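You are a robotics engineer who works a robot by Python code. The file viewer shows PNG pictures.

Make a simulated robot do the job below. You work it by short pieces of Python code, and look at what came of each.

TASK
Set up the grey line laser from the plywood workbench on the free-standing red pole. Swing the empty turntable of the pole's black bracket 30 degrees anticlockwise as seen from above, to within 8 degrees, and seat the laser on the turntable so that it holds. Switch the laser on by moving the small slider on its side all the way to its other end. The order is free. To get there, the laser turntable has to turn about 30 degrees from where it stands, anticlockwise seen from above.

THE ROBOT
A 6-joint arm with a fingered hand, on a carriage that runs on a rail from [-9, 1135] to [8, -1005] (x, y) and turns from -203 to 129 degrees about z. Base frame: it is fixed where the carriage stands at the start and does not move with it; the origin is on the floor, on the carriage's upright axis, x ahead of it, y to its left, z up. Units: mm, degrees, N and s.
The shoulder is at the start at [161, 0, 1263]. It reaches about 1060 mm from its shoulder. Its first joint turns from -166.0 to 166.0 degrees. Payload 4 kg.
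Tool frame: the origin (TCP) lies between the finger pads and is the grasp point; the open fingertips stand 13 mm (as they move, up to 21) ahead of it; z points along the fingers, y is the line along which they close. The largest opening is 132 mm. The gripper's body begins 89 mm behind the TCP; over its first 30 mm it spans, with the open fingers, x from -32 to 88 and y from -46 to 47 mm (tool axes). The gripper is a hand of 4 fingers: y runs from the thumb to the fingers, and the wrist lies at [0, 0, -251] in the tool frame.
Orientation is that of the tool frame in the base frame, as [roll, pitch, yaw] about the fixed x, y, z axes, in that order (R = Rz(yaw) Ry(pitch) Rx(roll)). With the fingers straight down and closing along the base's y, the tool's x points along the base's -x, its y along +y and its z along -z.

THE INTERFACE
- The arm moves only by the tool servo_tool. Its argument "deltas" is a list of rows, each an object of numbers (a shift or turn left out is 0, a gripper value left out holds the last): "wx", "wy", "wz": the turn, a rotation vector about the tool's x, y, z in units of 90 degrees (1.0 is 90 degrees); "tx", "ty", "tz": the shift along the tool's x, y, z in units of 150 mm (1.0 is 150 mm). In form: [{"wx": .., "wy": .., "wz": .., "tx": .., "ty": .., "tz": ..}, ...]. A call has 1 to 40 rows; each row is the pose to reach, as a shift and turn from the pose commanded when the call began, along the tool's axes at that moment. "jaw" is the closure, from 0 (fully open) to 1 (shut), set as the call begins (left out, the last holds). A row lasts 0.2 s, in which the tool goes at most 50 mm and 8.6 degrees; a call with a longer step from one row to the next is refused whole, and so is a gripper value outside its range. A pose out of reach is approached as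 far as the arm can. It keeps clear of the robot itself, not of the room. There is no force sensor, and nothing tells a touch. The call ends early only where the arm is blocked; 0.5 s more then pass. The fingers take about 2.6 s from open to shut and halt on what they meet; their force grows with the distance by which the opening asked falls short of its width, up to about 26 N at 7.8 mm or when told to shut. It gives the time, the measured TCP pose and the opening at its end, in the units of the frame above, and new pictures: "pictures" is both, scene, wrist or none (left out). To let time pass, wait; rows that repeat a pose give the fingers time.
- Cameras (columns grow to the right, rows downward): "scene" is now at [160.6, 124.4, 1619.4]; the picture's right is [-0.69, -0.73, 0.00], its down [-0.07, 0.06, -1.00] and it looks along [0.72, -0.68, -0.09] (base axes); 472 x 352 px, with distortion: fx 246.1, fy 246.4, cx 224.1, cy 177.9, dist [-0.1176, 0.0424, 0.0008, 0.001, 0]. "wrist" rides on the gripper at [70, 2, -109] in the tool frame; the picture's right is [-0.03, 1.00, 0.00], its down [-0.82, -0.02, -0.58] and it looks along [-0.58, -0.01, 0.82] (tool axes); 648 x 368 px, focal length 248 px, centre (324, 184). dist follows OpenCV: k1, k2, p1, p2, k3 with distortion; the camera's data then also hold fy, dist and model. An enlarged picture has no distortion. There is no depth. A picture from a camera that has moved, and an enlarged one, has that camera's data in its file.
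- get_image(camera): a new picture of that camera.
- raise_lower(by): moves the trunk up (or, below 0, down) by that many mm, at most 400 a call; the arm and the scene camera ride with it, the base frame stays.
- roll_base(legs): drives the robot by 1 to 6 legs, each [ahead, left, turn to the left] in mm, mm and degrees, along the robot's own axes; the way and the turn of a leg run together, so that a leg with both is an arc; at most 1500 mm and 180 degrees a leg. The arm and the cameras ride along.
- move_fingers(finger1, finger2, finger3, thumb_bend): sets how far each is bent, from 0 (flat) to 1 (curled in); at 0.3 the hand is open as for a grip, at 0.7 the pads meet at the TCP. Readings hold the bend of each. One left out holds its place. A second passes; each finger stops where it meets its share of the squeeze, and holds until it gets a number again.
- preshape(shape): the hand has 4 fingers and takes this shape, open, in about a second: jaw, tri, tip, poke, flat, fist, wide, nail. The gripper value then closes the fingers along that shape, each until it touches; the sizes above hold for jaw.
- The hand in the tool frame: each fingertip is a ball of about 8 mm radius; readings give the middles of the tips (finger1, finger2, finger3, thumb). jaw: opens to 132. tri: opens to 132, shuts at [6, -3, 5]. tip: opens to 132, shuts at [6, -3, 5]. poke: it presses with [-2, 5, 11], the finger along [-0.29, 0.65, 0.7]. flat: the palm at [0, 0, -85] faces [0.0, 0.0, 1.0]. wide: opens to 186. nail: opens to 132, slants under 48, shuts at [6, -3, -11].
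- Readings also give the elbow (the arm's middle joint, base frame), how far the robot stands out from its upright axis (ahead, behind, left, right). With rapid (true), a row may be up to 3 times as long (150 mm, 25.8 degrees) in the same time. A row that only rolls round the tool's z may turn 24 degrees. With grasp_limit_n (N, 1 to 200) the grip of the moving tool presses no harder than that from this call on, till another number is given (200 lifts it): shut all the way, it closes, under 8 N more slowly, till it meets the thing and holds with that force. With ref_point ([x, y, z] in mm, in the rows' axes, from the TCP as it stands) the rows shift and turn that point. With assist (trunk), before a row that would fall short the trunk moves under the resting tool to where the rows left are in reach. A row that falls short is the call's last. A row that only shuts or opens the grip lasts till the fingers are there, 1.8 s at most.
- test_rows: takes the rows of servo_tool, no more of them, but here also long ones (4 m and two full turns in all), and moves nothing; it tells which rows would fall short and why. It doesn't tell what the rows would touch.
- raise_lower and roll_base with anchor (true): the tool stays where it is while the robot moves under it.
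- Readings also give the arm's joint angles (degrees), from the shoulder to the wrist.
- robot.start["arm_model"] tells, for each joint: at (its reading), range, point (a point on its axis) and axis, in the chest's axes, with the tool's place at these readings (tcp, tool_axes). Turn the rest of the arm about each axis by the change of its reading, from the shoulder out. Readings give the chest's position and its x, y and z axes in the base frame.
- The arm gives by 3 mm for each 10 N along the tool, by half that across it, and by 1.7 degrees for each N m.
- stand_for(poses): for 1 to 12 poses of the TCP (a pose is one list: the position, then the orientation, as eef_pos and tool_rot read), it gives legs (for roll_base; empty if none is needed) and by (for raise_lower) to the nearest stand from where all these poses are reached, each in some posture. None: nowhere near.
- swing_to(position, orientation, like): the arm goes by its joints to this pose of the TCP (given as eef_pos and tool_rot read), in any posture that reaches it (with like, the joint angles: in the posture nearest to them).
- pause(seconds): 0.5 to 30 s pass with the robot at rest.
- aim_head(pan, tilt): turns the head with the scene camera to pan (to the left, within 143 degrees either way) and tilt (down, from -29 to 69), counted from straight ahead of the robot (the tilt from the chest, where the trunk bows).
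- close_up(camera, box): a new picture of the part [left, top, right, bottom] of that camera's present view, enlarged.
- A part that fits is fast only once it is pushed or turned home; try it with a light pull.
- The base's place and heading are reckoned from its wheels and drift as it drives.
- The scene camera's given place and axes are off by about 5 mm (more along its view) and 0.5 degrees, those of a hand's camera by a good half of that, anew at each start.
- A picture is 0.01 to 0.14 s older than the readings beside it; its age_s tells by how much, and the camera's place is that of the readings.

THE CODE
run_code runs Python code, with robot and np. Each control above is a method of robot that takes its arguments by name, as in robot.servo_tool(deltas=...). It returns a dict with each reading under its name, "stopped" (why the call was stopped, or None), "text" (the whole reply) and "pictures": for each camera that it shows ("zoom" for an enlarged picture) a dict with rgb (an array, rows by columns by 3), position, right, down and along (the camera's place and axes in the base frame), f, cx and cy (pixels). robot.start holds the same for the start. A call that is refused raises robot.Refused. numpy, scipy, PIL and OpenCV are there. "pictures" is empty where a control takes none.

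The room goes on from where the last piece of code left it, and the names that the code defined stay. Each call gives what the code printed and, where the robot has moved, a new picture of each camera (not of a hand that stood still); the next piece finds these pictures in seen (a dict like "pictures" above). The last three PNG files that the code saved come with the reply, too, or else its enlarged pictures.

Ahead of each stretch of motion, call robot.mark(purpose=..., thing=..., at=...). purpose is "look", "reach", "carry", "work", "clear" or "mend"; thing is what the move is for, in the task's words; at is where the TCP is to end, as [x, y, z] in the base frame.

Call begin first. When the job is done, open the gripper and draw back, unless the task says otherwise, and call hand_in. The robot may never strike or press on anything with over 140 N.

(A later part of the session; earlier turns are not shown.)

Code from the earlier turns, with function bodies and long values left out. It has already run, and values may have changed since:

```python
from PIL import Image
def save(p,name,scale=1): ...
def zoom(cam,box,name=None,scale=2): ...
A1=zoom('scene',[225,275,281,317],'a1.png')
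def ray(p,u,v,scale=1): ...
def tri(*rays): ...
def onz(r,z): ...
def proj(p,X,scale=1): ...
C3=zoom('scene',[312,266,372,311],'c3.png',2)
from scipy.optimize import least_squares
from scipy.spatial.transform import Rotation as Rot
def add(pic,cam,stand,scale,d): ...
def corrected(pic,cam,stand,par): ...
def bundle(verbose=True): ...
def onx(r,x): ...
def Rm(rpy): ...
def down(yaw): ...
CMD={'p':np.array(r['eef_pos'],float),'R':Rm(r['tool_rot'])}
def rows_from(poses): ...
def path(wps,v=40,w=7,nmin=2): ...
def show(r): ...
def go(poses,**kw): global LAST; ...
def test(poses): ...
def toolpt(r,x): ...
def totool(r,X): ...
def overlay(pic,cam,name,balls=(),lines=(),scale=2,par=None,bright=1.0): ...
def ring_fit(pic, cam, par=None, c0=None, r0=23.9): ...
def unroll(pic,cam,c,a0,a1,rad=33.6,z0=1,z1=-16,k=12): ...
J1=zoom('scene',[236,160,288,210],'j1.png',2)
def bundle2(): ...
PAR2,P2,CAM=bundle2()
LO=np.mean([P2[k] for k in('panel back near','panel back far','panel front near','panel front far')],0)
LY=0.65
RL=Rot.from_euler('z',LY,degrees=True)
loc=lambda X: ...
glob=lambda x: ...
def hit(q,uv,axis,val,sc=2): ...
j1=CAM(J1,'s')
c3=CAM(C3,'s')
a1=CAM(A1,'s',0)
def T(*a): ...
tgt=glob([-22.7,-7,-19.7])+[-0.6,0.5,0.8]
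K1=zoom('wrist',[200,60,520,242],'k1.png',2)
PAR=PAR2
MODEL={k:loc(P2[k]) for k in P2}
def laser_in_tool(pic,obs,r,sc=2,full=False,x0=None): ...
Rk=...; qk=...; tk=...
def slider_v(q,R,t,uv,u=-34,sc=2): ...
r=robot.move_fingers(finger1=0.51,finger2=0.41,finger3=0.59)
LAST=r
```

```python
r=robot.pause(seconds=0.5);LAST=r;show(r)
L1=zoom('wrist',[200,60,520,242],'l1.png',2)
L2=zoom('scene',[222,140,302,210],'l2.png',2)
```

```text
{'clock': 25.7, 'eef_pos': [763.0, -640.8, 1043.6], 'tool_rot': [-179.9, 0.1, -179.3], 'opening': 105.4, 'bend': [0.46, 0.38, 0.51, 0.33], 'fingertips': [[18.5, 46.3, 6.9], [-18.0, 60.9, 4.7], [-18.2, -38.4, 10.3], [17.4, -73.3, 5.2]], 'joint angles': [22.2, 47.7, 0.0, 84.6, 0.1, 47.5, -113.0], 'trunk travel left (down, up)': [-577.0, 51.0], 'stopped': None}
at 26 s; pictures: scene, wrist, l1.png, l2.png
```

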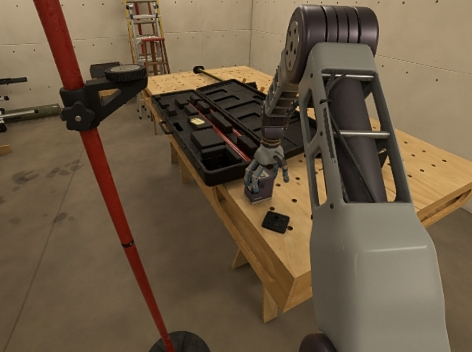

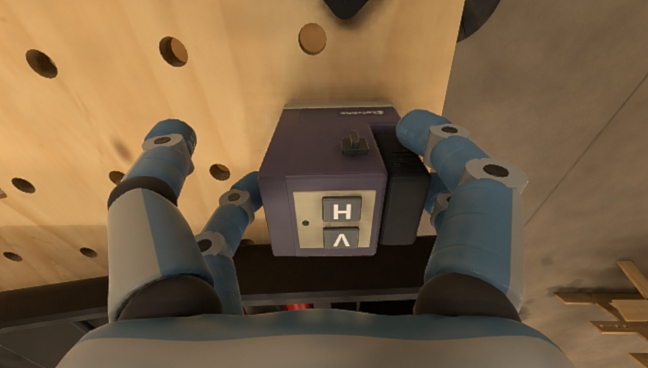

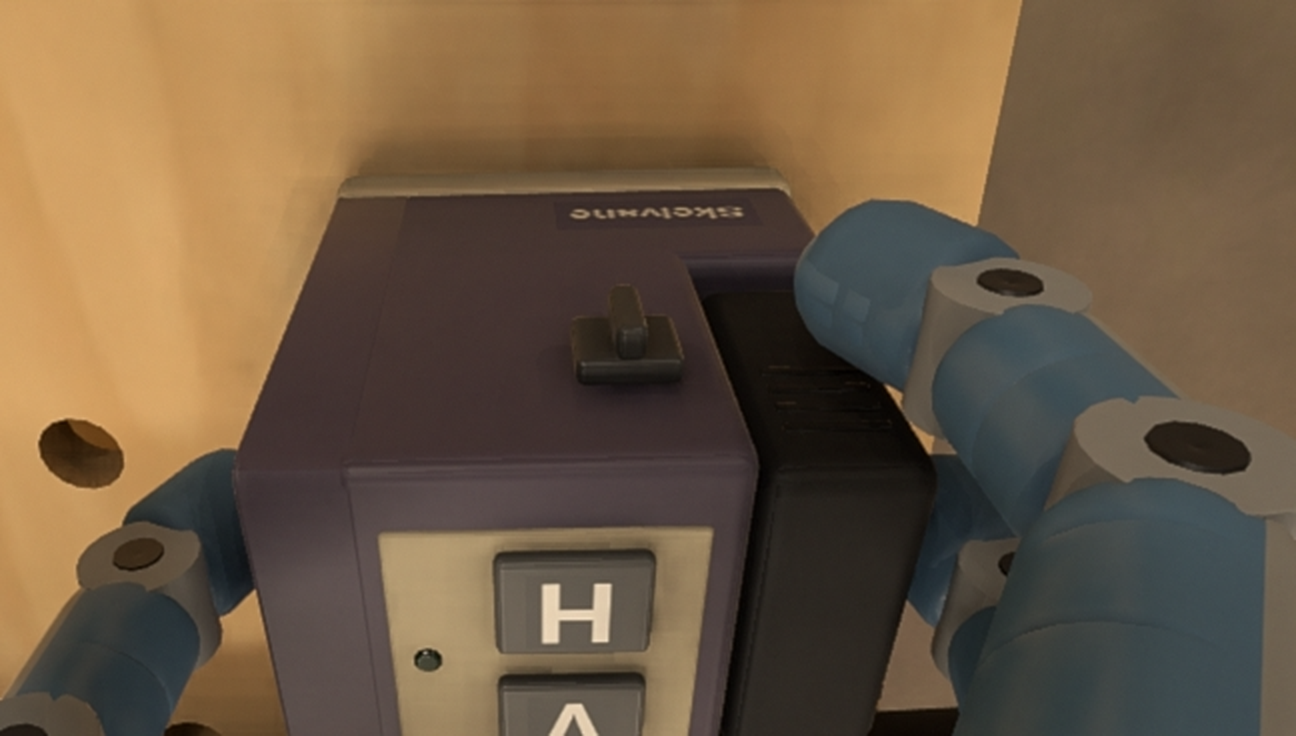

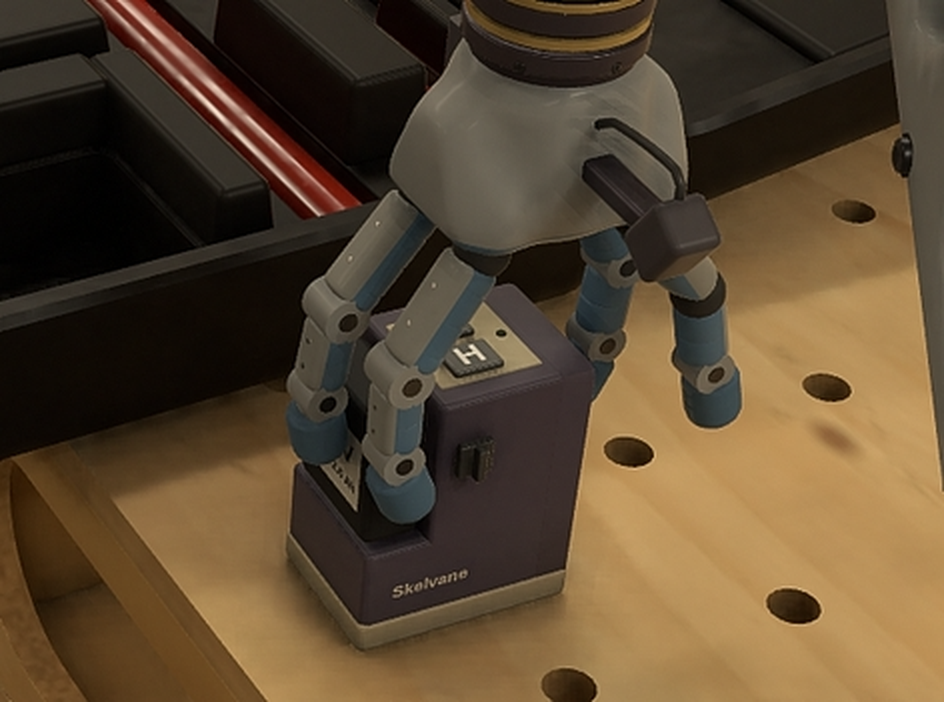

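```python
r=robot.move_fingers(finger1=0.66);LAST=r;show(r)
M1=zoom('wrist',[200,60,520,242],'m1.png',2)
M2=zoom('scene',[232,155,292,205],'m2.png',2)
```

```text
{'clock': 27.0, 'eef_pos': [762.9, -641.0, 1043.6], 'tool_rot': [180.0, 0.1, -179.3], 'opening': 80.5, 'bend': [0.62, 0.4, 0.49, 0.33], 'fingertips': [[17.7, 21.2, 5.6], [-17.8, 57.3, 4.6], [-18.2, -42.5, 8.3], [17.4, -73.3, 5.2]], 'joint angles': [22.3, 47.7, 0.0, 84.6, 0.2, 47.5, -113.0], 'trunk travel left (down, up)': [-577.0, 51.0], 'stopped': None}
at 27 s; pictures: scene, wrist, m1.png, m2.png
```

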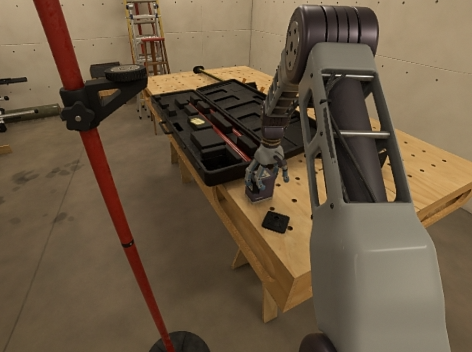

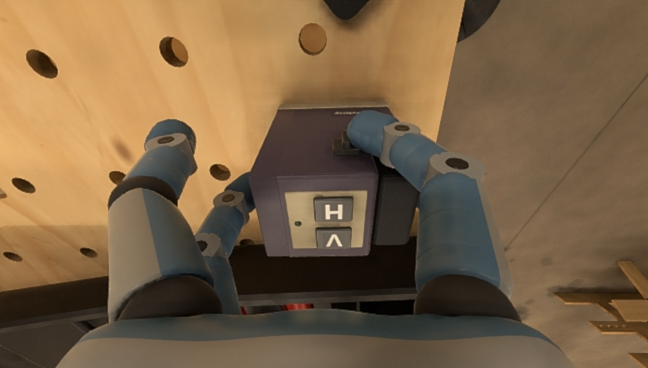

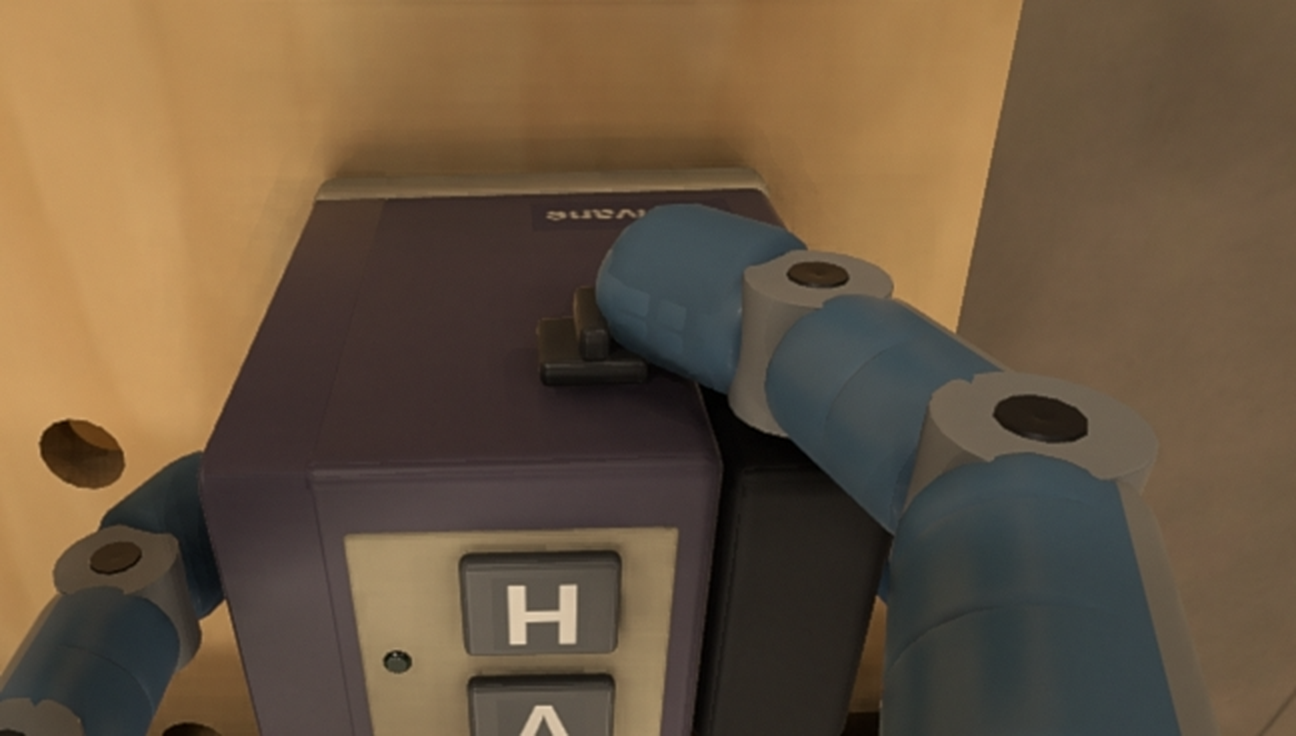

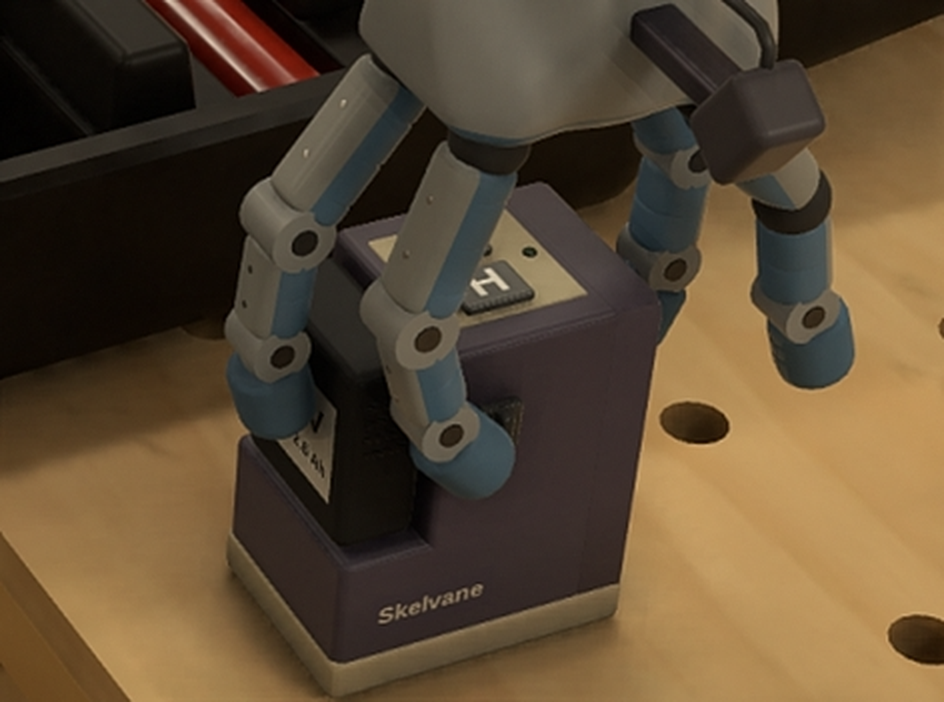

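```python
r=robot.pause(seconds=0.5);LAST=r;show(r)
M1=zoom('wrist',[200,60,520,242],'m1.png',2)
M2=zoom('scene',[232,155,292,205],'m2.png',2)
```

```text
{'clock': 27.5, 'eef_pos': [762.9, -641.0, 1043.6], 'tool_rot': [180.0, 0.0, -179.3], 'opening': 80.5, 'bend': [0.62, 0.4, 0.49, 0.34], 'fingertips': [[18.2, 20.6, 7.3], [-17.8, 57.3, 4.6], [-18.2, -42.5, 8.3], [17.4, -73.3, 5.2]], 'joint angles': [22.3, 47.7, 0.0, 84.6, 0.2, 47.6, -113.0], 'trunk travel left (down, up)': [-577.0, 51.0], 'stopped': None}
at 27 s; pictures: scene, wrist, m1.png, m2.png
```

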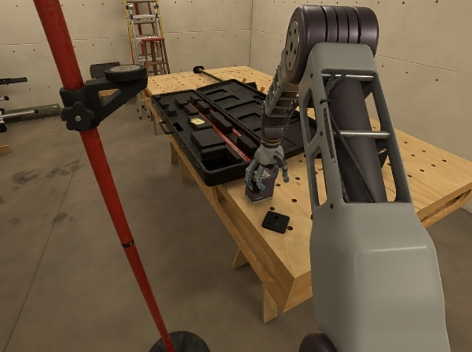

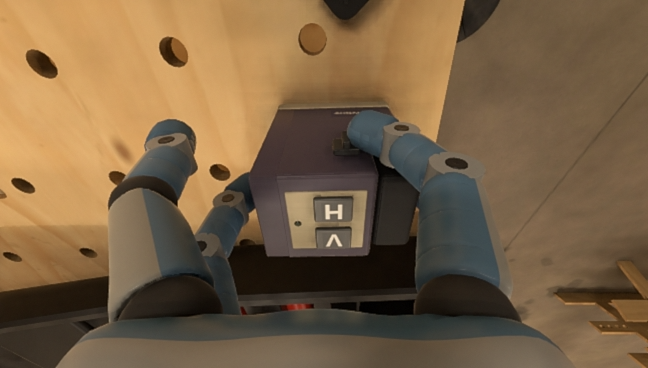

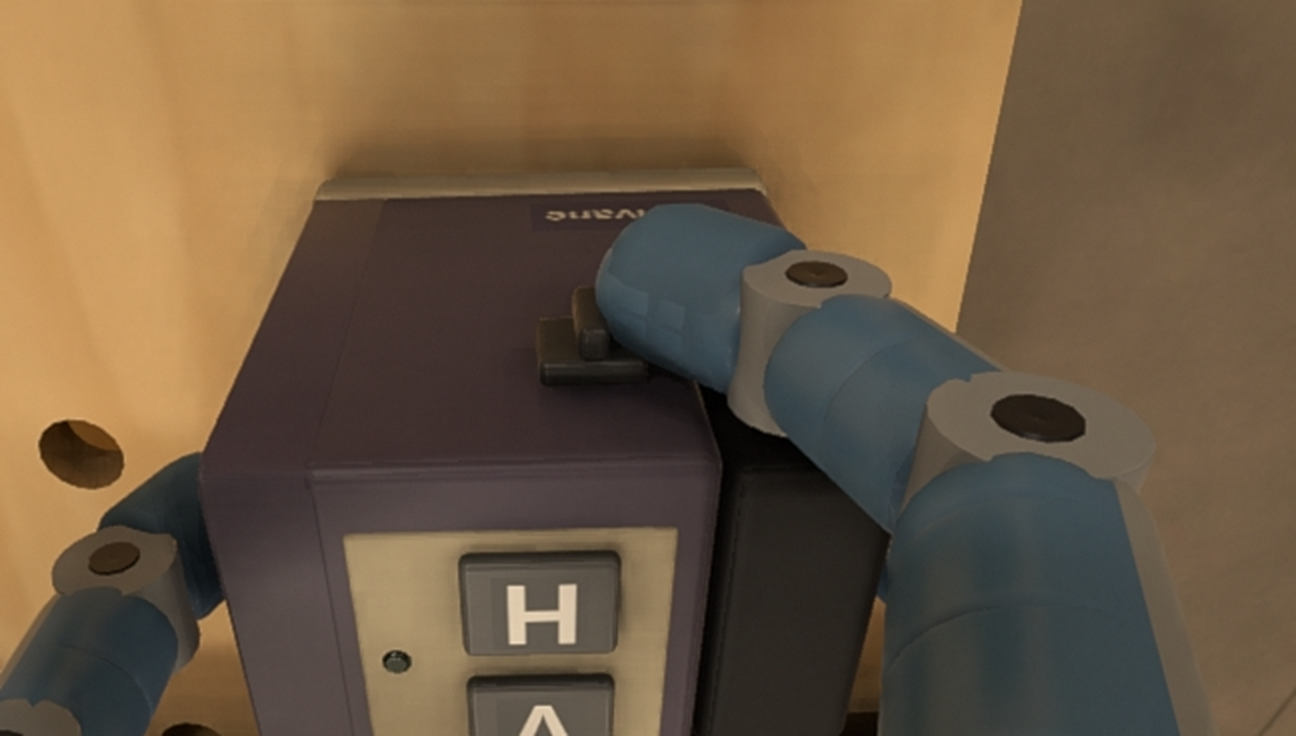

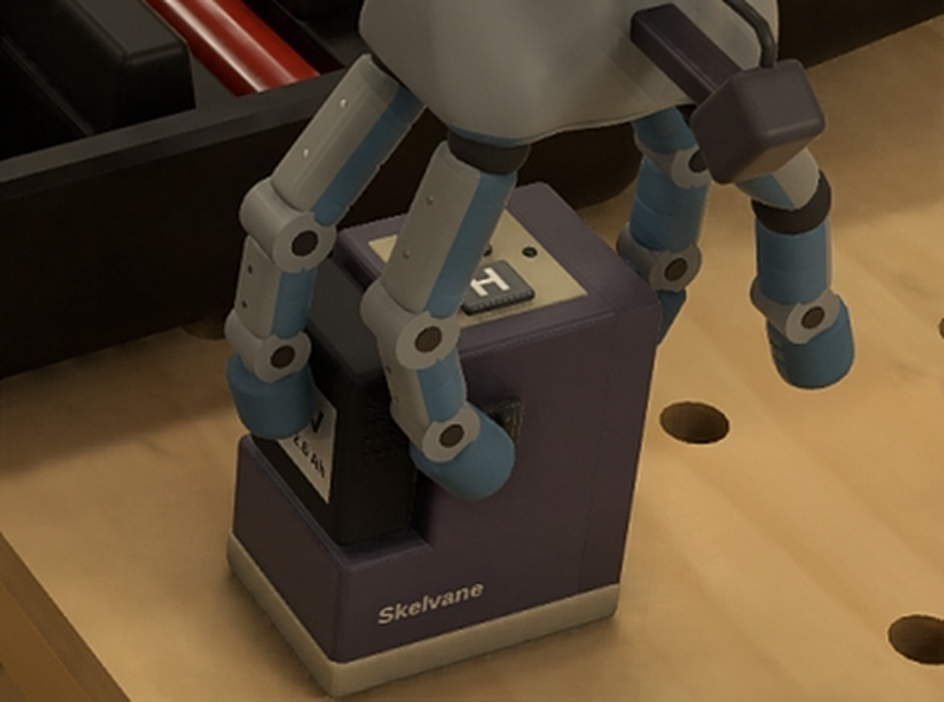

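```python
from scipy.ndimage import map_coordinates,gaussian_filter
def sideview(pic,q,R,t,u=-29.6,k=8,v0=55,v1=-42,w0=3,w1=-70):
    V=np.arange(v0,v1,-1/k);Wz=np.arange(w0,w1,-1/k)
    X=np.stack([u+0*V[None]+0*Wz[:,None],V[None]+0*Wz[:,None],Wz[:,None]+0*V[None]],-1)
    X=R.apply(X.reshape(-1,3)).reshape(X.shape)+t-q['position']
    uu=q['cx']+q['f']*(X@q['right'])/(X@q['along']);vv=q['cy']+q['f']*(X@q['down'])/(X@q['along'])
    return np.stack([map_coordinates(pic['rgb'][...,c].astype(float),[vv,uu],order=1) for c in range(3)],-1)
def enh(im):
    ref=np.median(im[200:400,420:620].reshape(-1,3),0);g=gaussian_filter(im,(1.5,1.5,0))
    return np.clip(128+(g/ref-1)*420,0,255).astype(np.uint8)
ims=[enh(sideview(K1,qk,Rk,tk)),enh(sideview(C3,c3,RL,LO)),enh(sideview(A1,a1,RL,LO)),enh(sideview(J1,j1,RL,LO))]
Image.fromarray(np.vstack([np.hstack(ims[:2]),np.hstack(ims[2:])])).save('sv.png')
N1=zoom('wrist',[310,105,400,165],'n1.png',2)
```

```text
at 27 s; pictures: sv.png, n1.png
```

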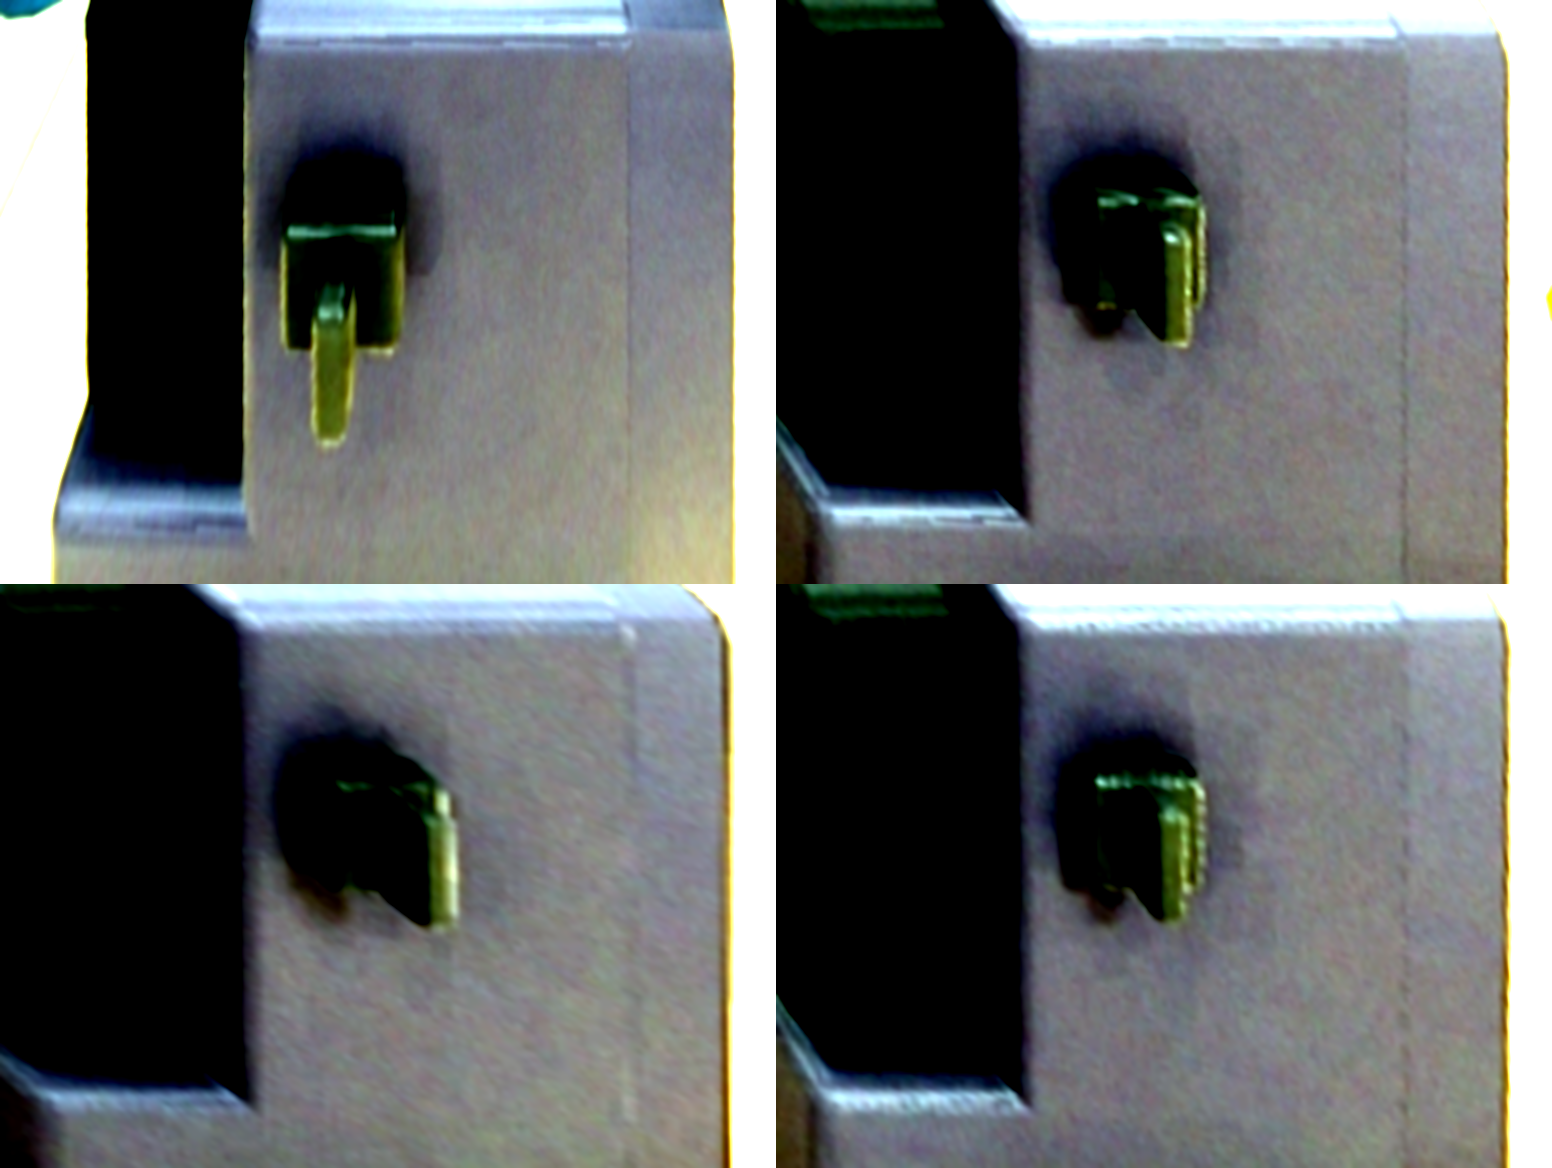

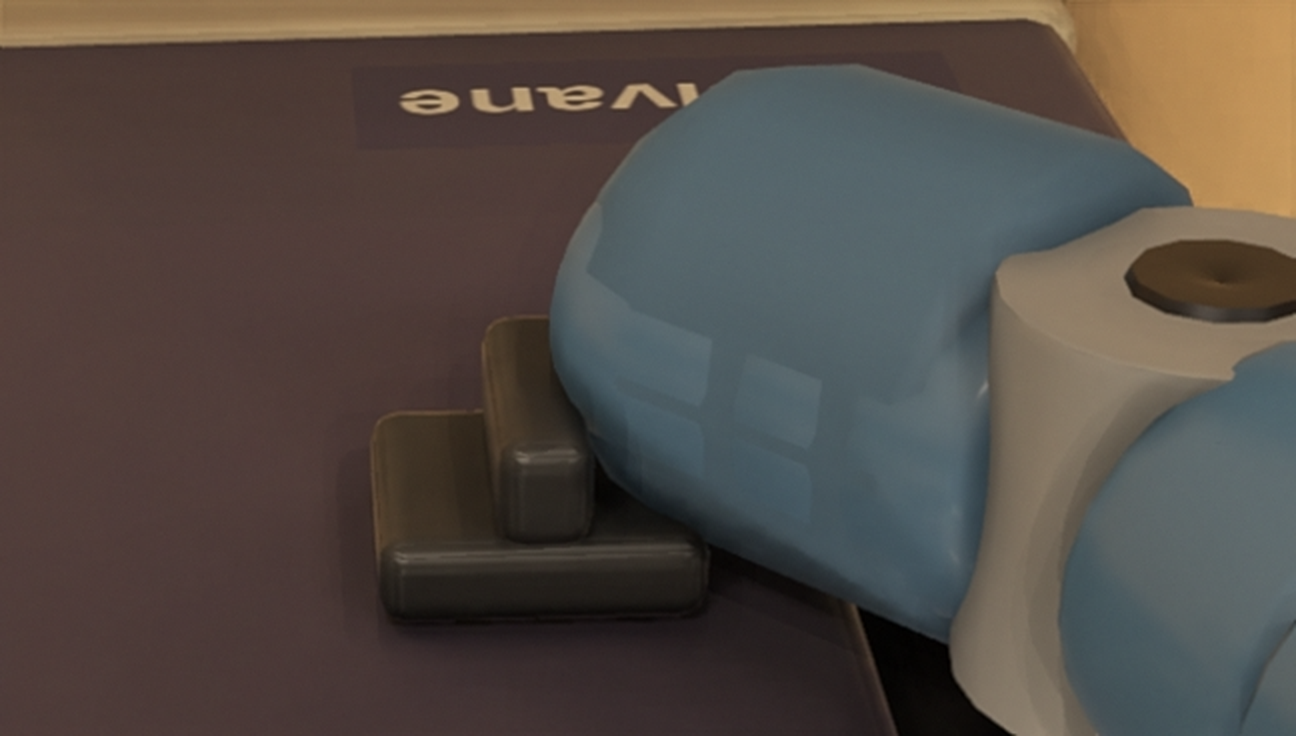

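```python
Rm_,tm,qm=laser_in_tool(M1,{'panel back near':(677,528),'panel front near':(343,535),'led':(397,661),'H':(542,614),'seam base':(386,200)},LAST)
print(slider_v(qm,Rm_,tm,(540,363)),slider_v(qm,Rm_,tm,(648,360)))
qn=corrected(N1,'w',1,PAR)
print(slider_v(qn,Rm_,tm,(380,548)),slider_v(qn,Rm_,tm,(709,542)))
def box(R,t,u,v,w):
    c=[R.apply([a,b,d])+t for a in u for b in v for d in w]
    return [[c[i],c[j]] for i in range(8) for j in range(i+1,8) if bin(i^j).count('1')==1]
overlay(N1,'w','n1o.png',[(toolpt(LAST,LAST['fingertips'][0]),8)],box(Rm_,tm,(-34,-29.6),(4.5,18.3),(-17.7,-32.5))+box(Rm_,tm,(-38.3,-34),(9.5,13.5),(-18,-32))+box(Rm_,tm,(-29.6,29.4),(-36.5,25),(0,-61)))
```

```text
laser pose [785.42, -638.01, 1062.38, 0.58] rms 0.79
tcp in laser [-22.5  -2.8 -18.8] tips [[-40.8, 17.8, -26.1], [-4.9, 54.6, -23.4], [-4.3, -45.2, -27.1], [-39.8, -76.1, -24.0]]
[-34.    4.2 -18.3] [-34.   18.1 -18.5]
[-34.    4.2 -18.4] [-34.   18.1 -18.2]
at 27 s; pictures: n1o.png
```

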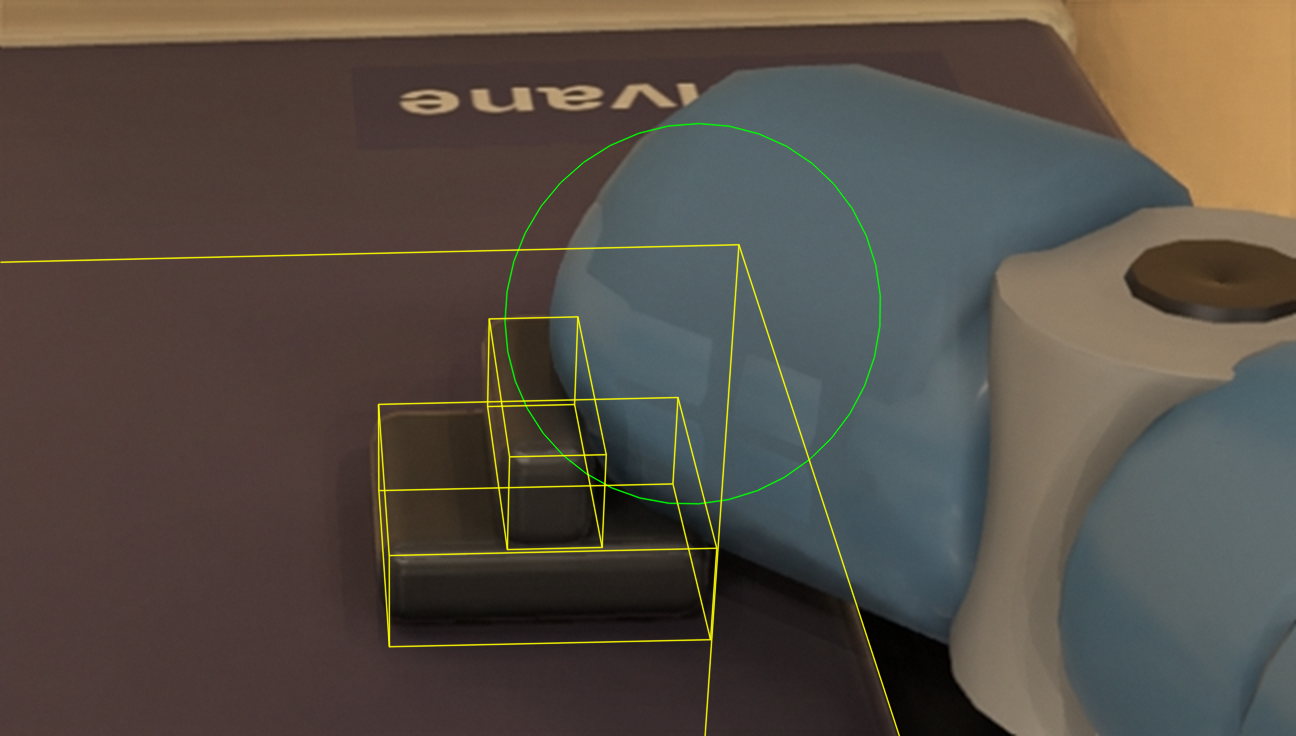

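```python
r=go([(CMD['p']+[-0.5,0,0],CMD['R'])],grasp_limit_n=200,pictures='none')
r=robot.move_fingers(finger1=0.70,finger3=0.56);LAST=r;show(r)
M1=zoom('wrist',[200,60,520,242],'m1.png',2)
M2=zoom('scene',[232,155,292,205],'m2.png',2)
```

```text
{'clock': 28.7, 'eef_pos': [760.8, -640.4, 1042.7], 'tool_rot': [-179.9, 0.0, -179.4], 'opening': 80.5, 'bend': [0.62, 0.4, 0.49, 0.34], 'fingertips': [[18.2, 20.6, 7.3], [-17.8, 57.3, 4.6], [-18.2, -42.5, 8.3], [17.4, -73.3, 5.2]], 'joint angles': [22.3, 47.6, 0.0, 85.0, 0.1, 47.4, -112.9], 'trunk travel left (down, up)': [-577.0, 51.0], 'stopped': None}
cmd [ 761.  -641.2 1044. ] [ 180.     0.  -179.3]
{'clock': 30.0, 'eef_pos': [760.8, -640.6, 1042.9], 'tool_rot': [180.0, 0.0, -179.4], 'opening': 74.8, 'bend': [0.64, 0.4, 0.49, 0.34], 'fingertips': [[17.7, 16.9, 7.5], [-17.4, 57.8, 4.7], [-17.7, -41.2, 7.0], [17.4, -73.3, 5.2]], 'joint angles': [22.3, 47.6, 0.0, 84.9, 0.3, 47.4, -113.0], 'trunk travel left (down, up)': [-577.0, 51.0], 'stopped': None}
at 30 s; pictures: scene, wrist, m1.png, m2.png
```

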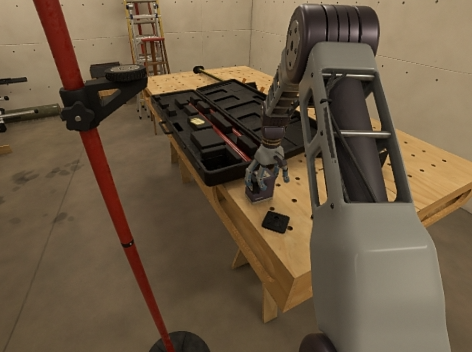

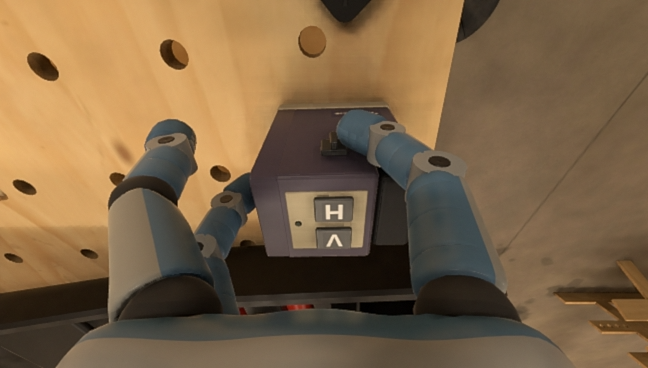

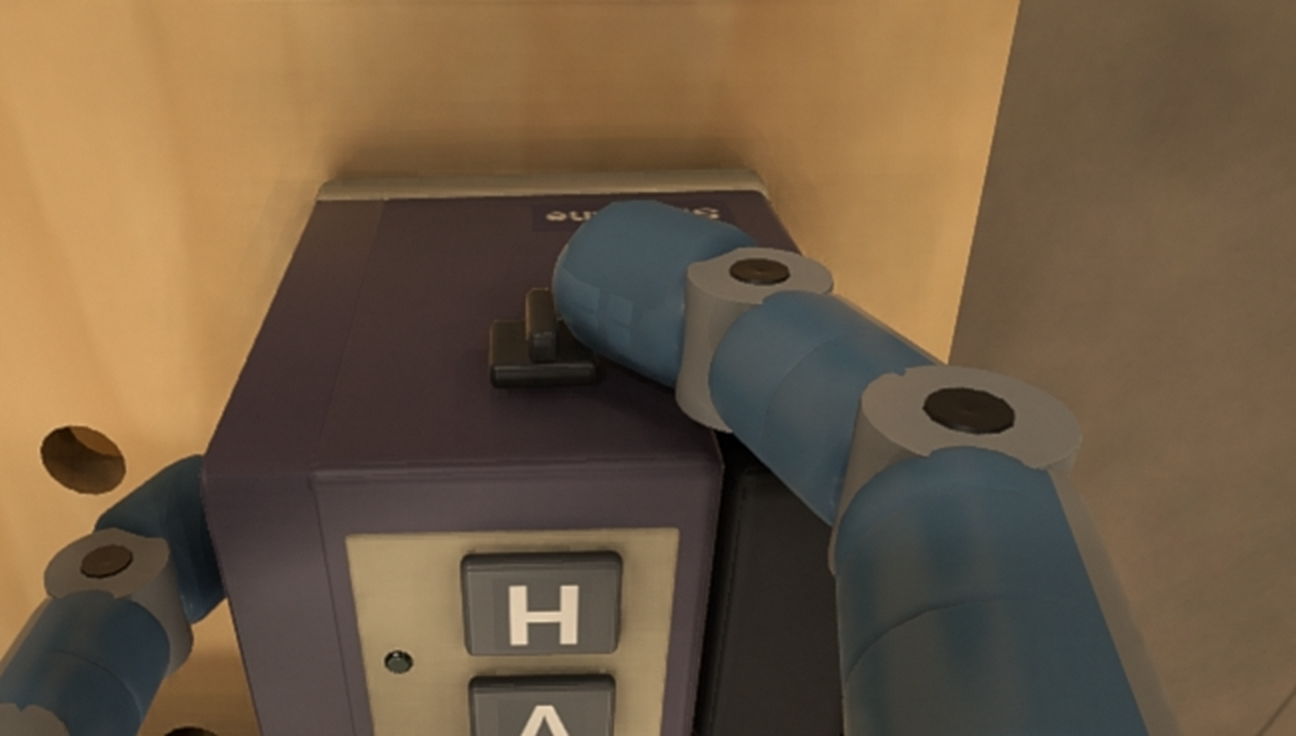

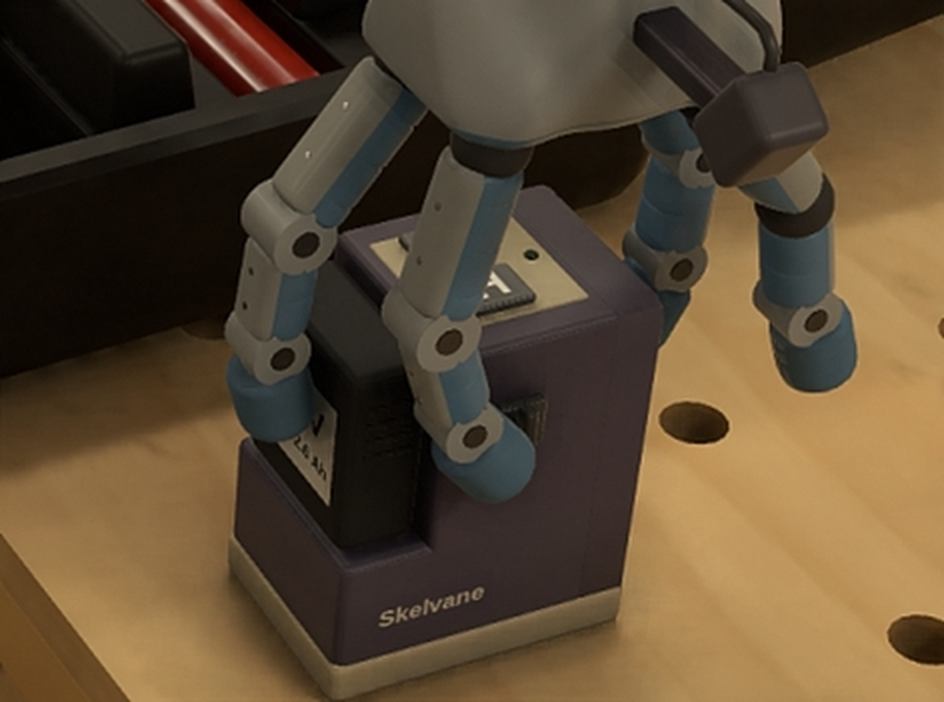

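```python
r=robot.pause(seconds=0.6);LAST=r;show(r)
M3=zoom('wrist',[200,60,520,242],'m3.png',2)
M4=zoom('scene',[232,155,292,205],'m4.png',2)
save(robot.get_image(camera='scene')['pictures']['scene'],'sc.png',2)
```

```text
{'clock': 30.6, 'eef_pos': [760.8, -640.1, 1042.6], 'tool_rot': [180.0, 0.0, -179.3], 'opening': 69.4, 'bend': [0.67, 0.41, 0.48, 0.34], 'fingertips': [[18.1, 10.1, 8.9], [-17.2, 54.7, 5.3], [-18.0, -43.7, 7.9], [17.4, -73.3, 5.2]], 'joint angles': [22.3, 47.6, 0.0, 84.9, 0.2, 47.4, -113.0], 'trunk travel left (down, up)': [-577.0, 51.0], 'stopped': None}
at 31 s; pictures: scene, wrist, m3.png, m4.png, sc.png
```

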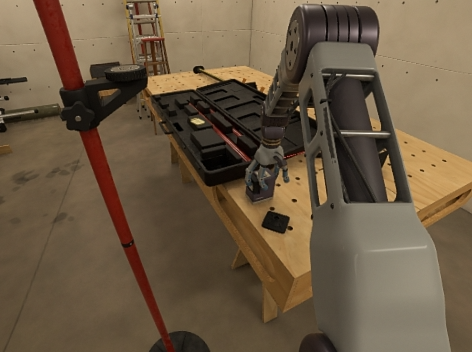

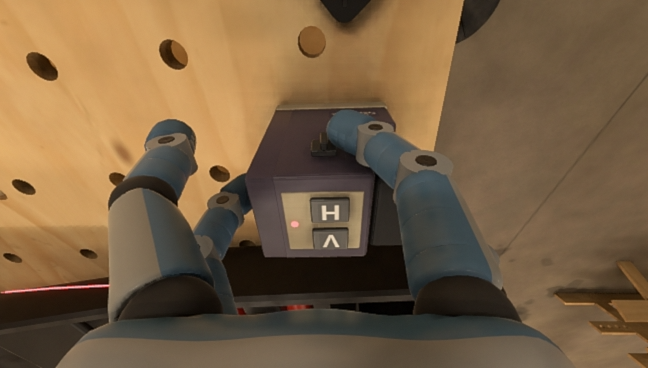

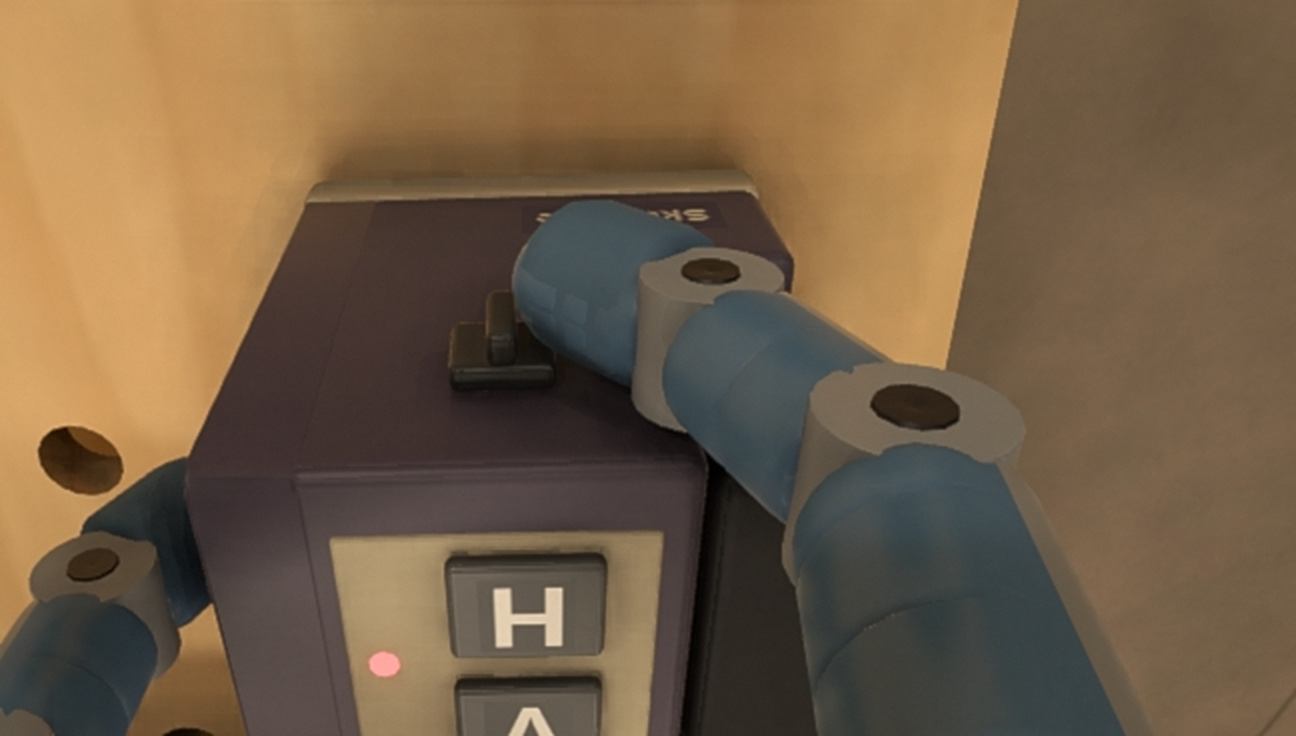

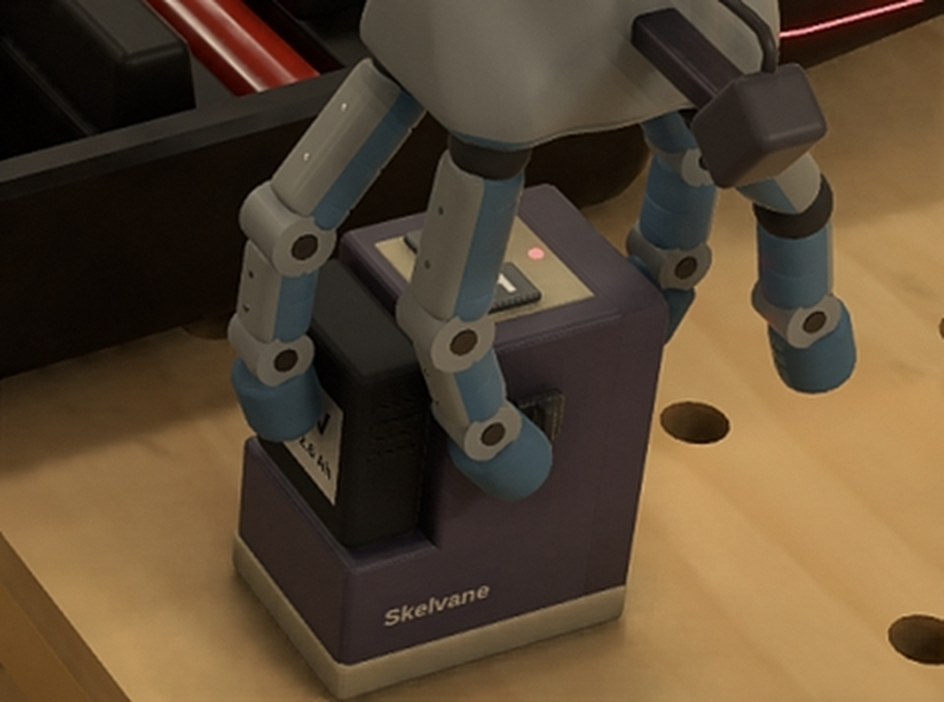

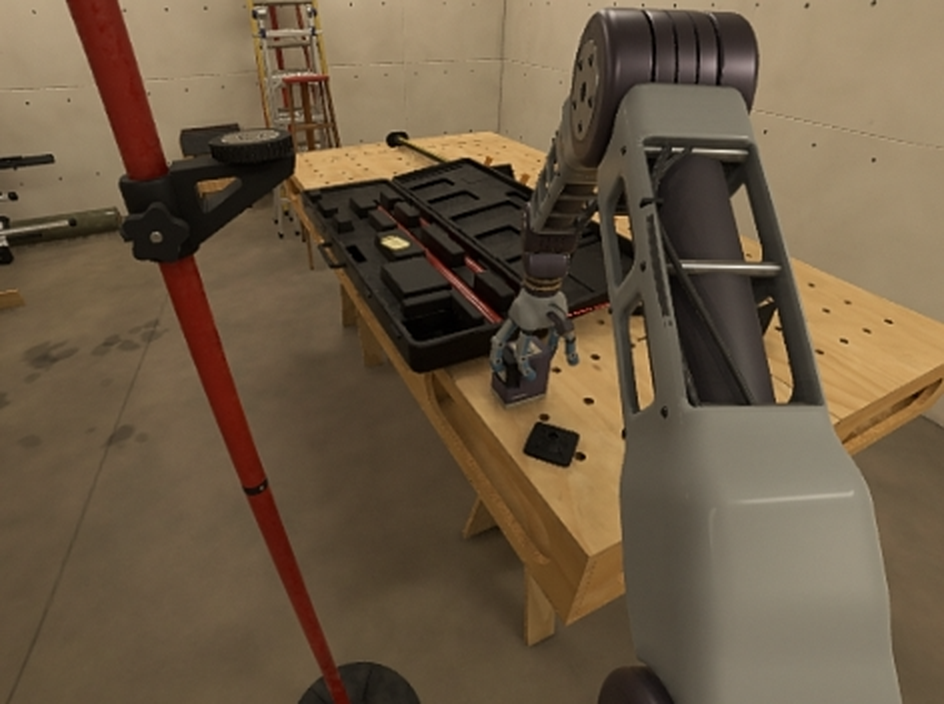

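```python
Ra,ta,qa=laser_in_tool(M3,{'panel back near':(663,531),'panel front near':(329,538),'led':(384,664),'H':(528,617),'seam base':(376,202)},LAST)
print(slider_v(qa,Ra,ta,(449,367)),slider_v(qa,Ra,ta,(555,365)))
r=robot.move_fingers(finger1=0.73);LAST=r;show(r)
M5=zoom('wrist',[200,60,520,242],'m5.png',2)
```

```text
laser pose [785.37, -639.64, 1060.86, 0.59] rms 0.6
tcp in laser [-24.6  -0.2 -18.3] tips [[-42.7, 9.9, -27.2], [-7.5, 54.5, -23.6], [-6.5, -43.9, -26.2], [-41.8, -73.5, -23.5]]
[-34.   -5.8 -18.5] [-34.    7.9 -18.4]
{'clock': 32.2, 'eef_pos': [760.9, -641.9, 1043.3], 'tool_rot': [-180.0, 0.0, -179.3], 'opening': 68.2, 'bend': [0.69, 0.41, 0.49, 0.34], 'fingertips': [[18.5, 10.2, 4.9], [-18.5, 57.3, 4.7], [-17.7, -42.8, 6.2], [17.4, -73.3, 5.2]], 'joint angles': [22.2, 47.7, 0.0, 84.6, 0.0, 47.7, -112.8], 'trunk travel left (down, up)': [-577.0, 51.0], 'stopped': None}
at 32 s; pictures: scene, wrist, m5.png
```

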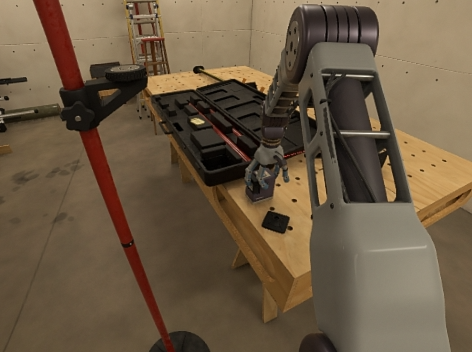

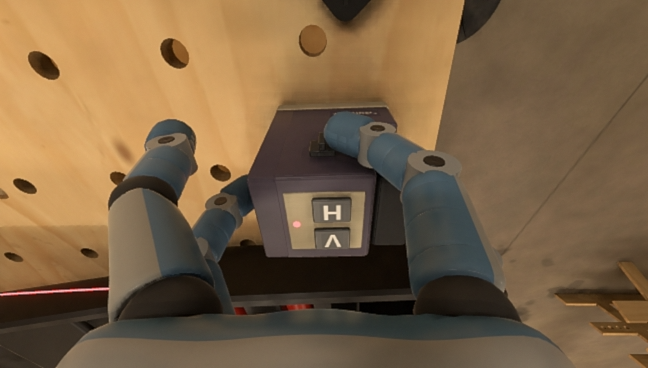

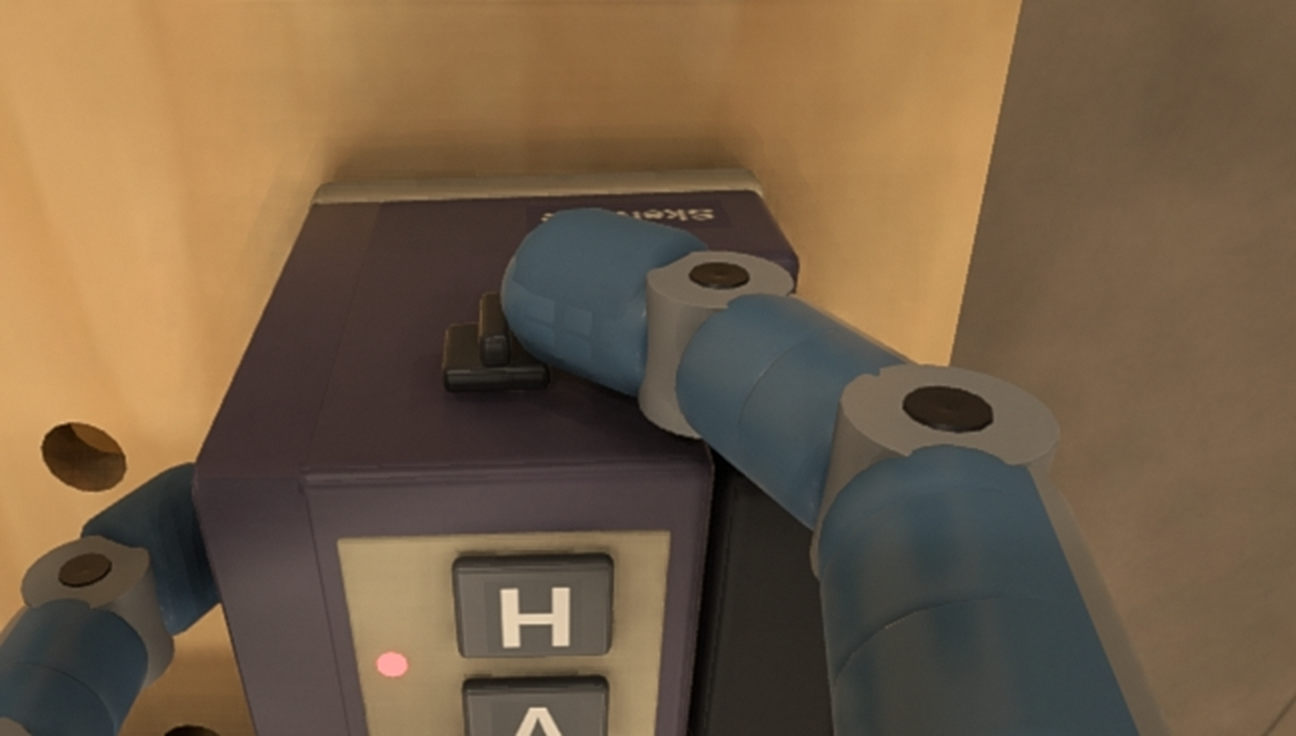

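```python
Ra,ta,qa=laser_in_tool(M5,{'panel back near':(670,531),'panel front near':(336,539),'led':(392,664),'H':(535,617),'seam base':(380,202)},LAST)
print(slider_v(qa,Ra,ta,(444,369)),slider_v(qa,Ra,ta,(549,366)))
r=robot.move_fingers(finger1=0.76);LAST=r;show(r)
M6=zoom('wrist',[200,60,520,242],'m6.png',2)
```

```text
laser pose [785.9, -640.89, 1062.29, 0.97] rms 0.69
tcp in laser [-25.   -0.6 -19. ] tips [[-43.5, 9.7, -23.9], [-6.2, 56.6, -23.7], [-7.5, -43.5, -25.2], [-42.8, -73.8, -24.2]]
[-34.   -7.1 -18. ] [-34.    6.3 -18. ]
{'clock': 33.2, 'eef_pos': [761.0, -641.8, 1043.3], 'tool_rot': [179.8, -0.1, -179.4], 'opening': 64.3, 'bend': [0.72, 0.41, 0.48, 0.34], 'fingertips': [[18.5, 5.1, 2.8], [-18.0, 55.2, 6.3], [-17.4, -43.9, 5.0], [17.4, -73.3, 5.2]], 'joint angles': [22.3, 47.7, 0.0, 84.6, 0.2, 47.7, -113.0], 'trunk travel left (down, up)': [-577.0, 51.0], 'stopped': None}
at 33 s; pictures: scene, wrist, m6.png
```

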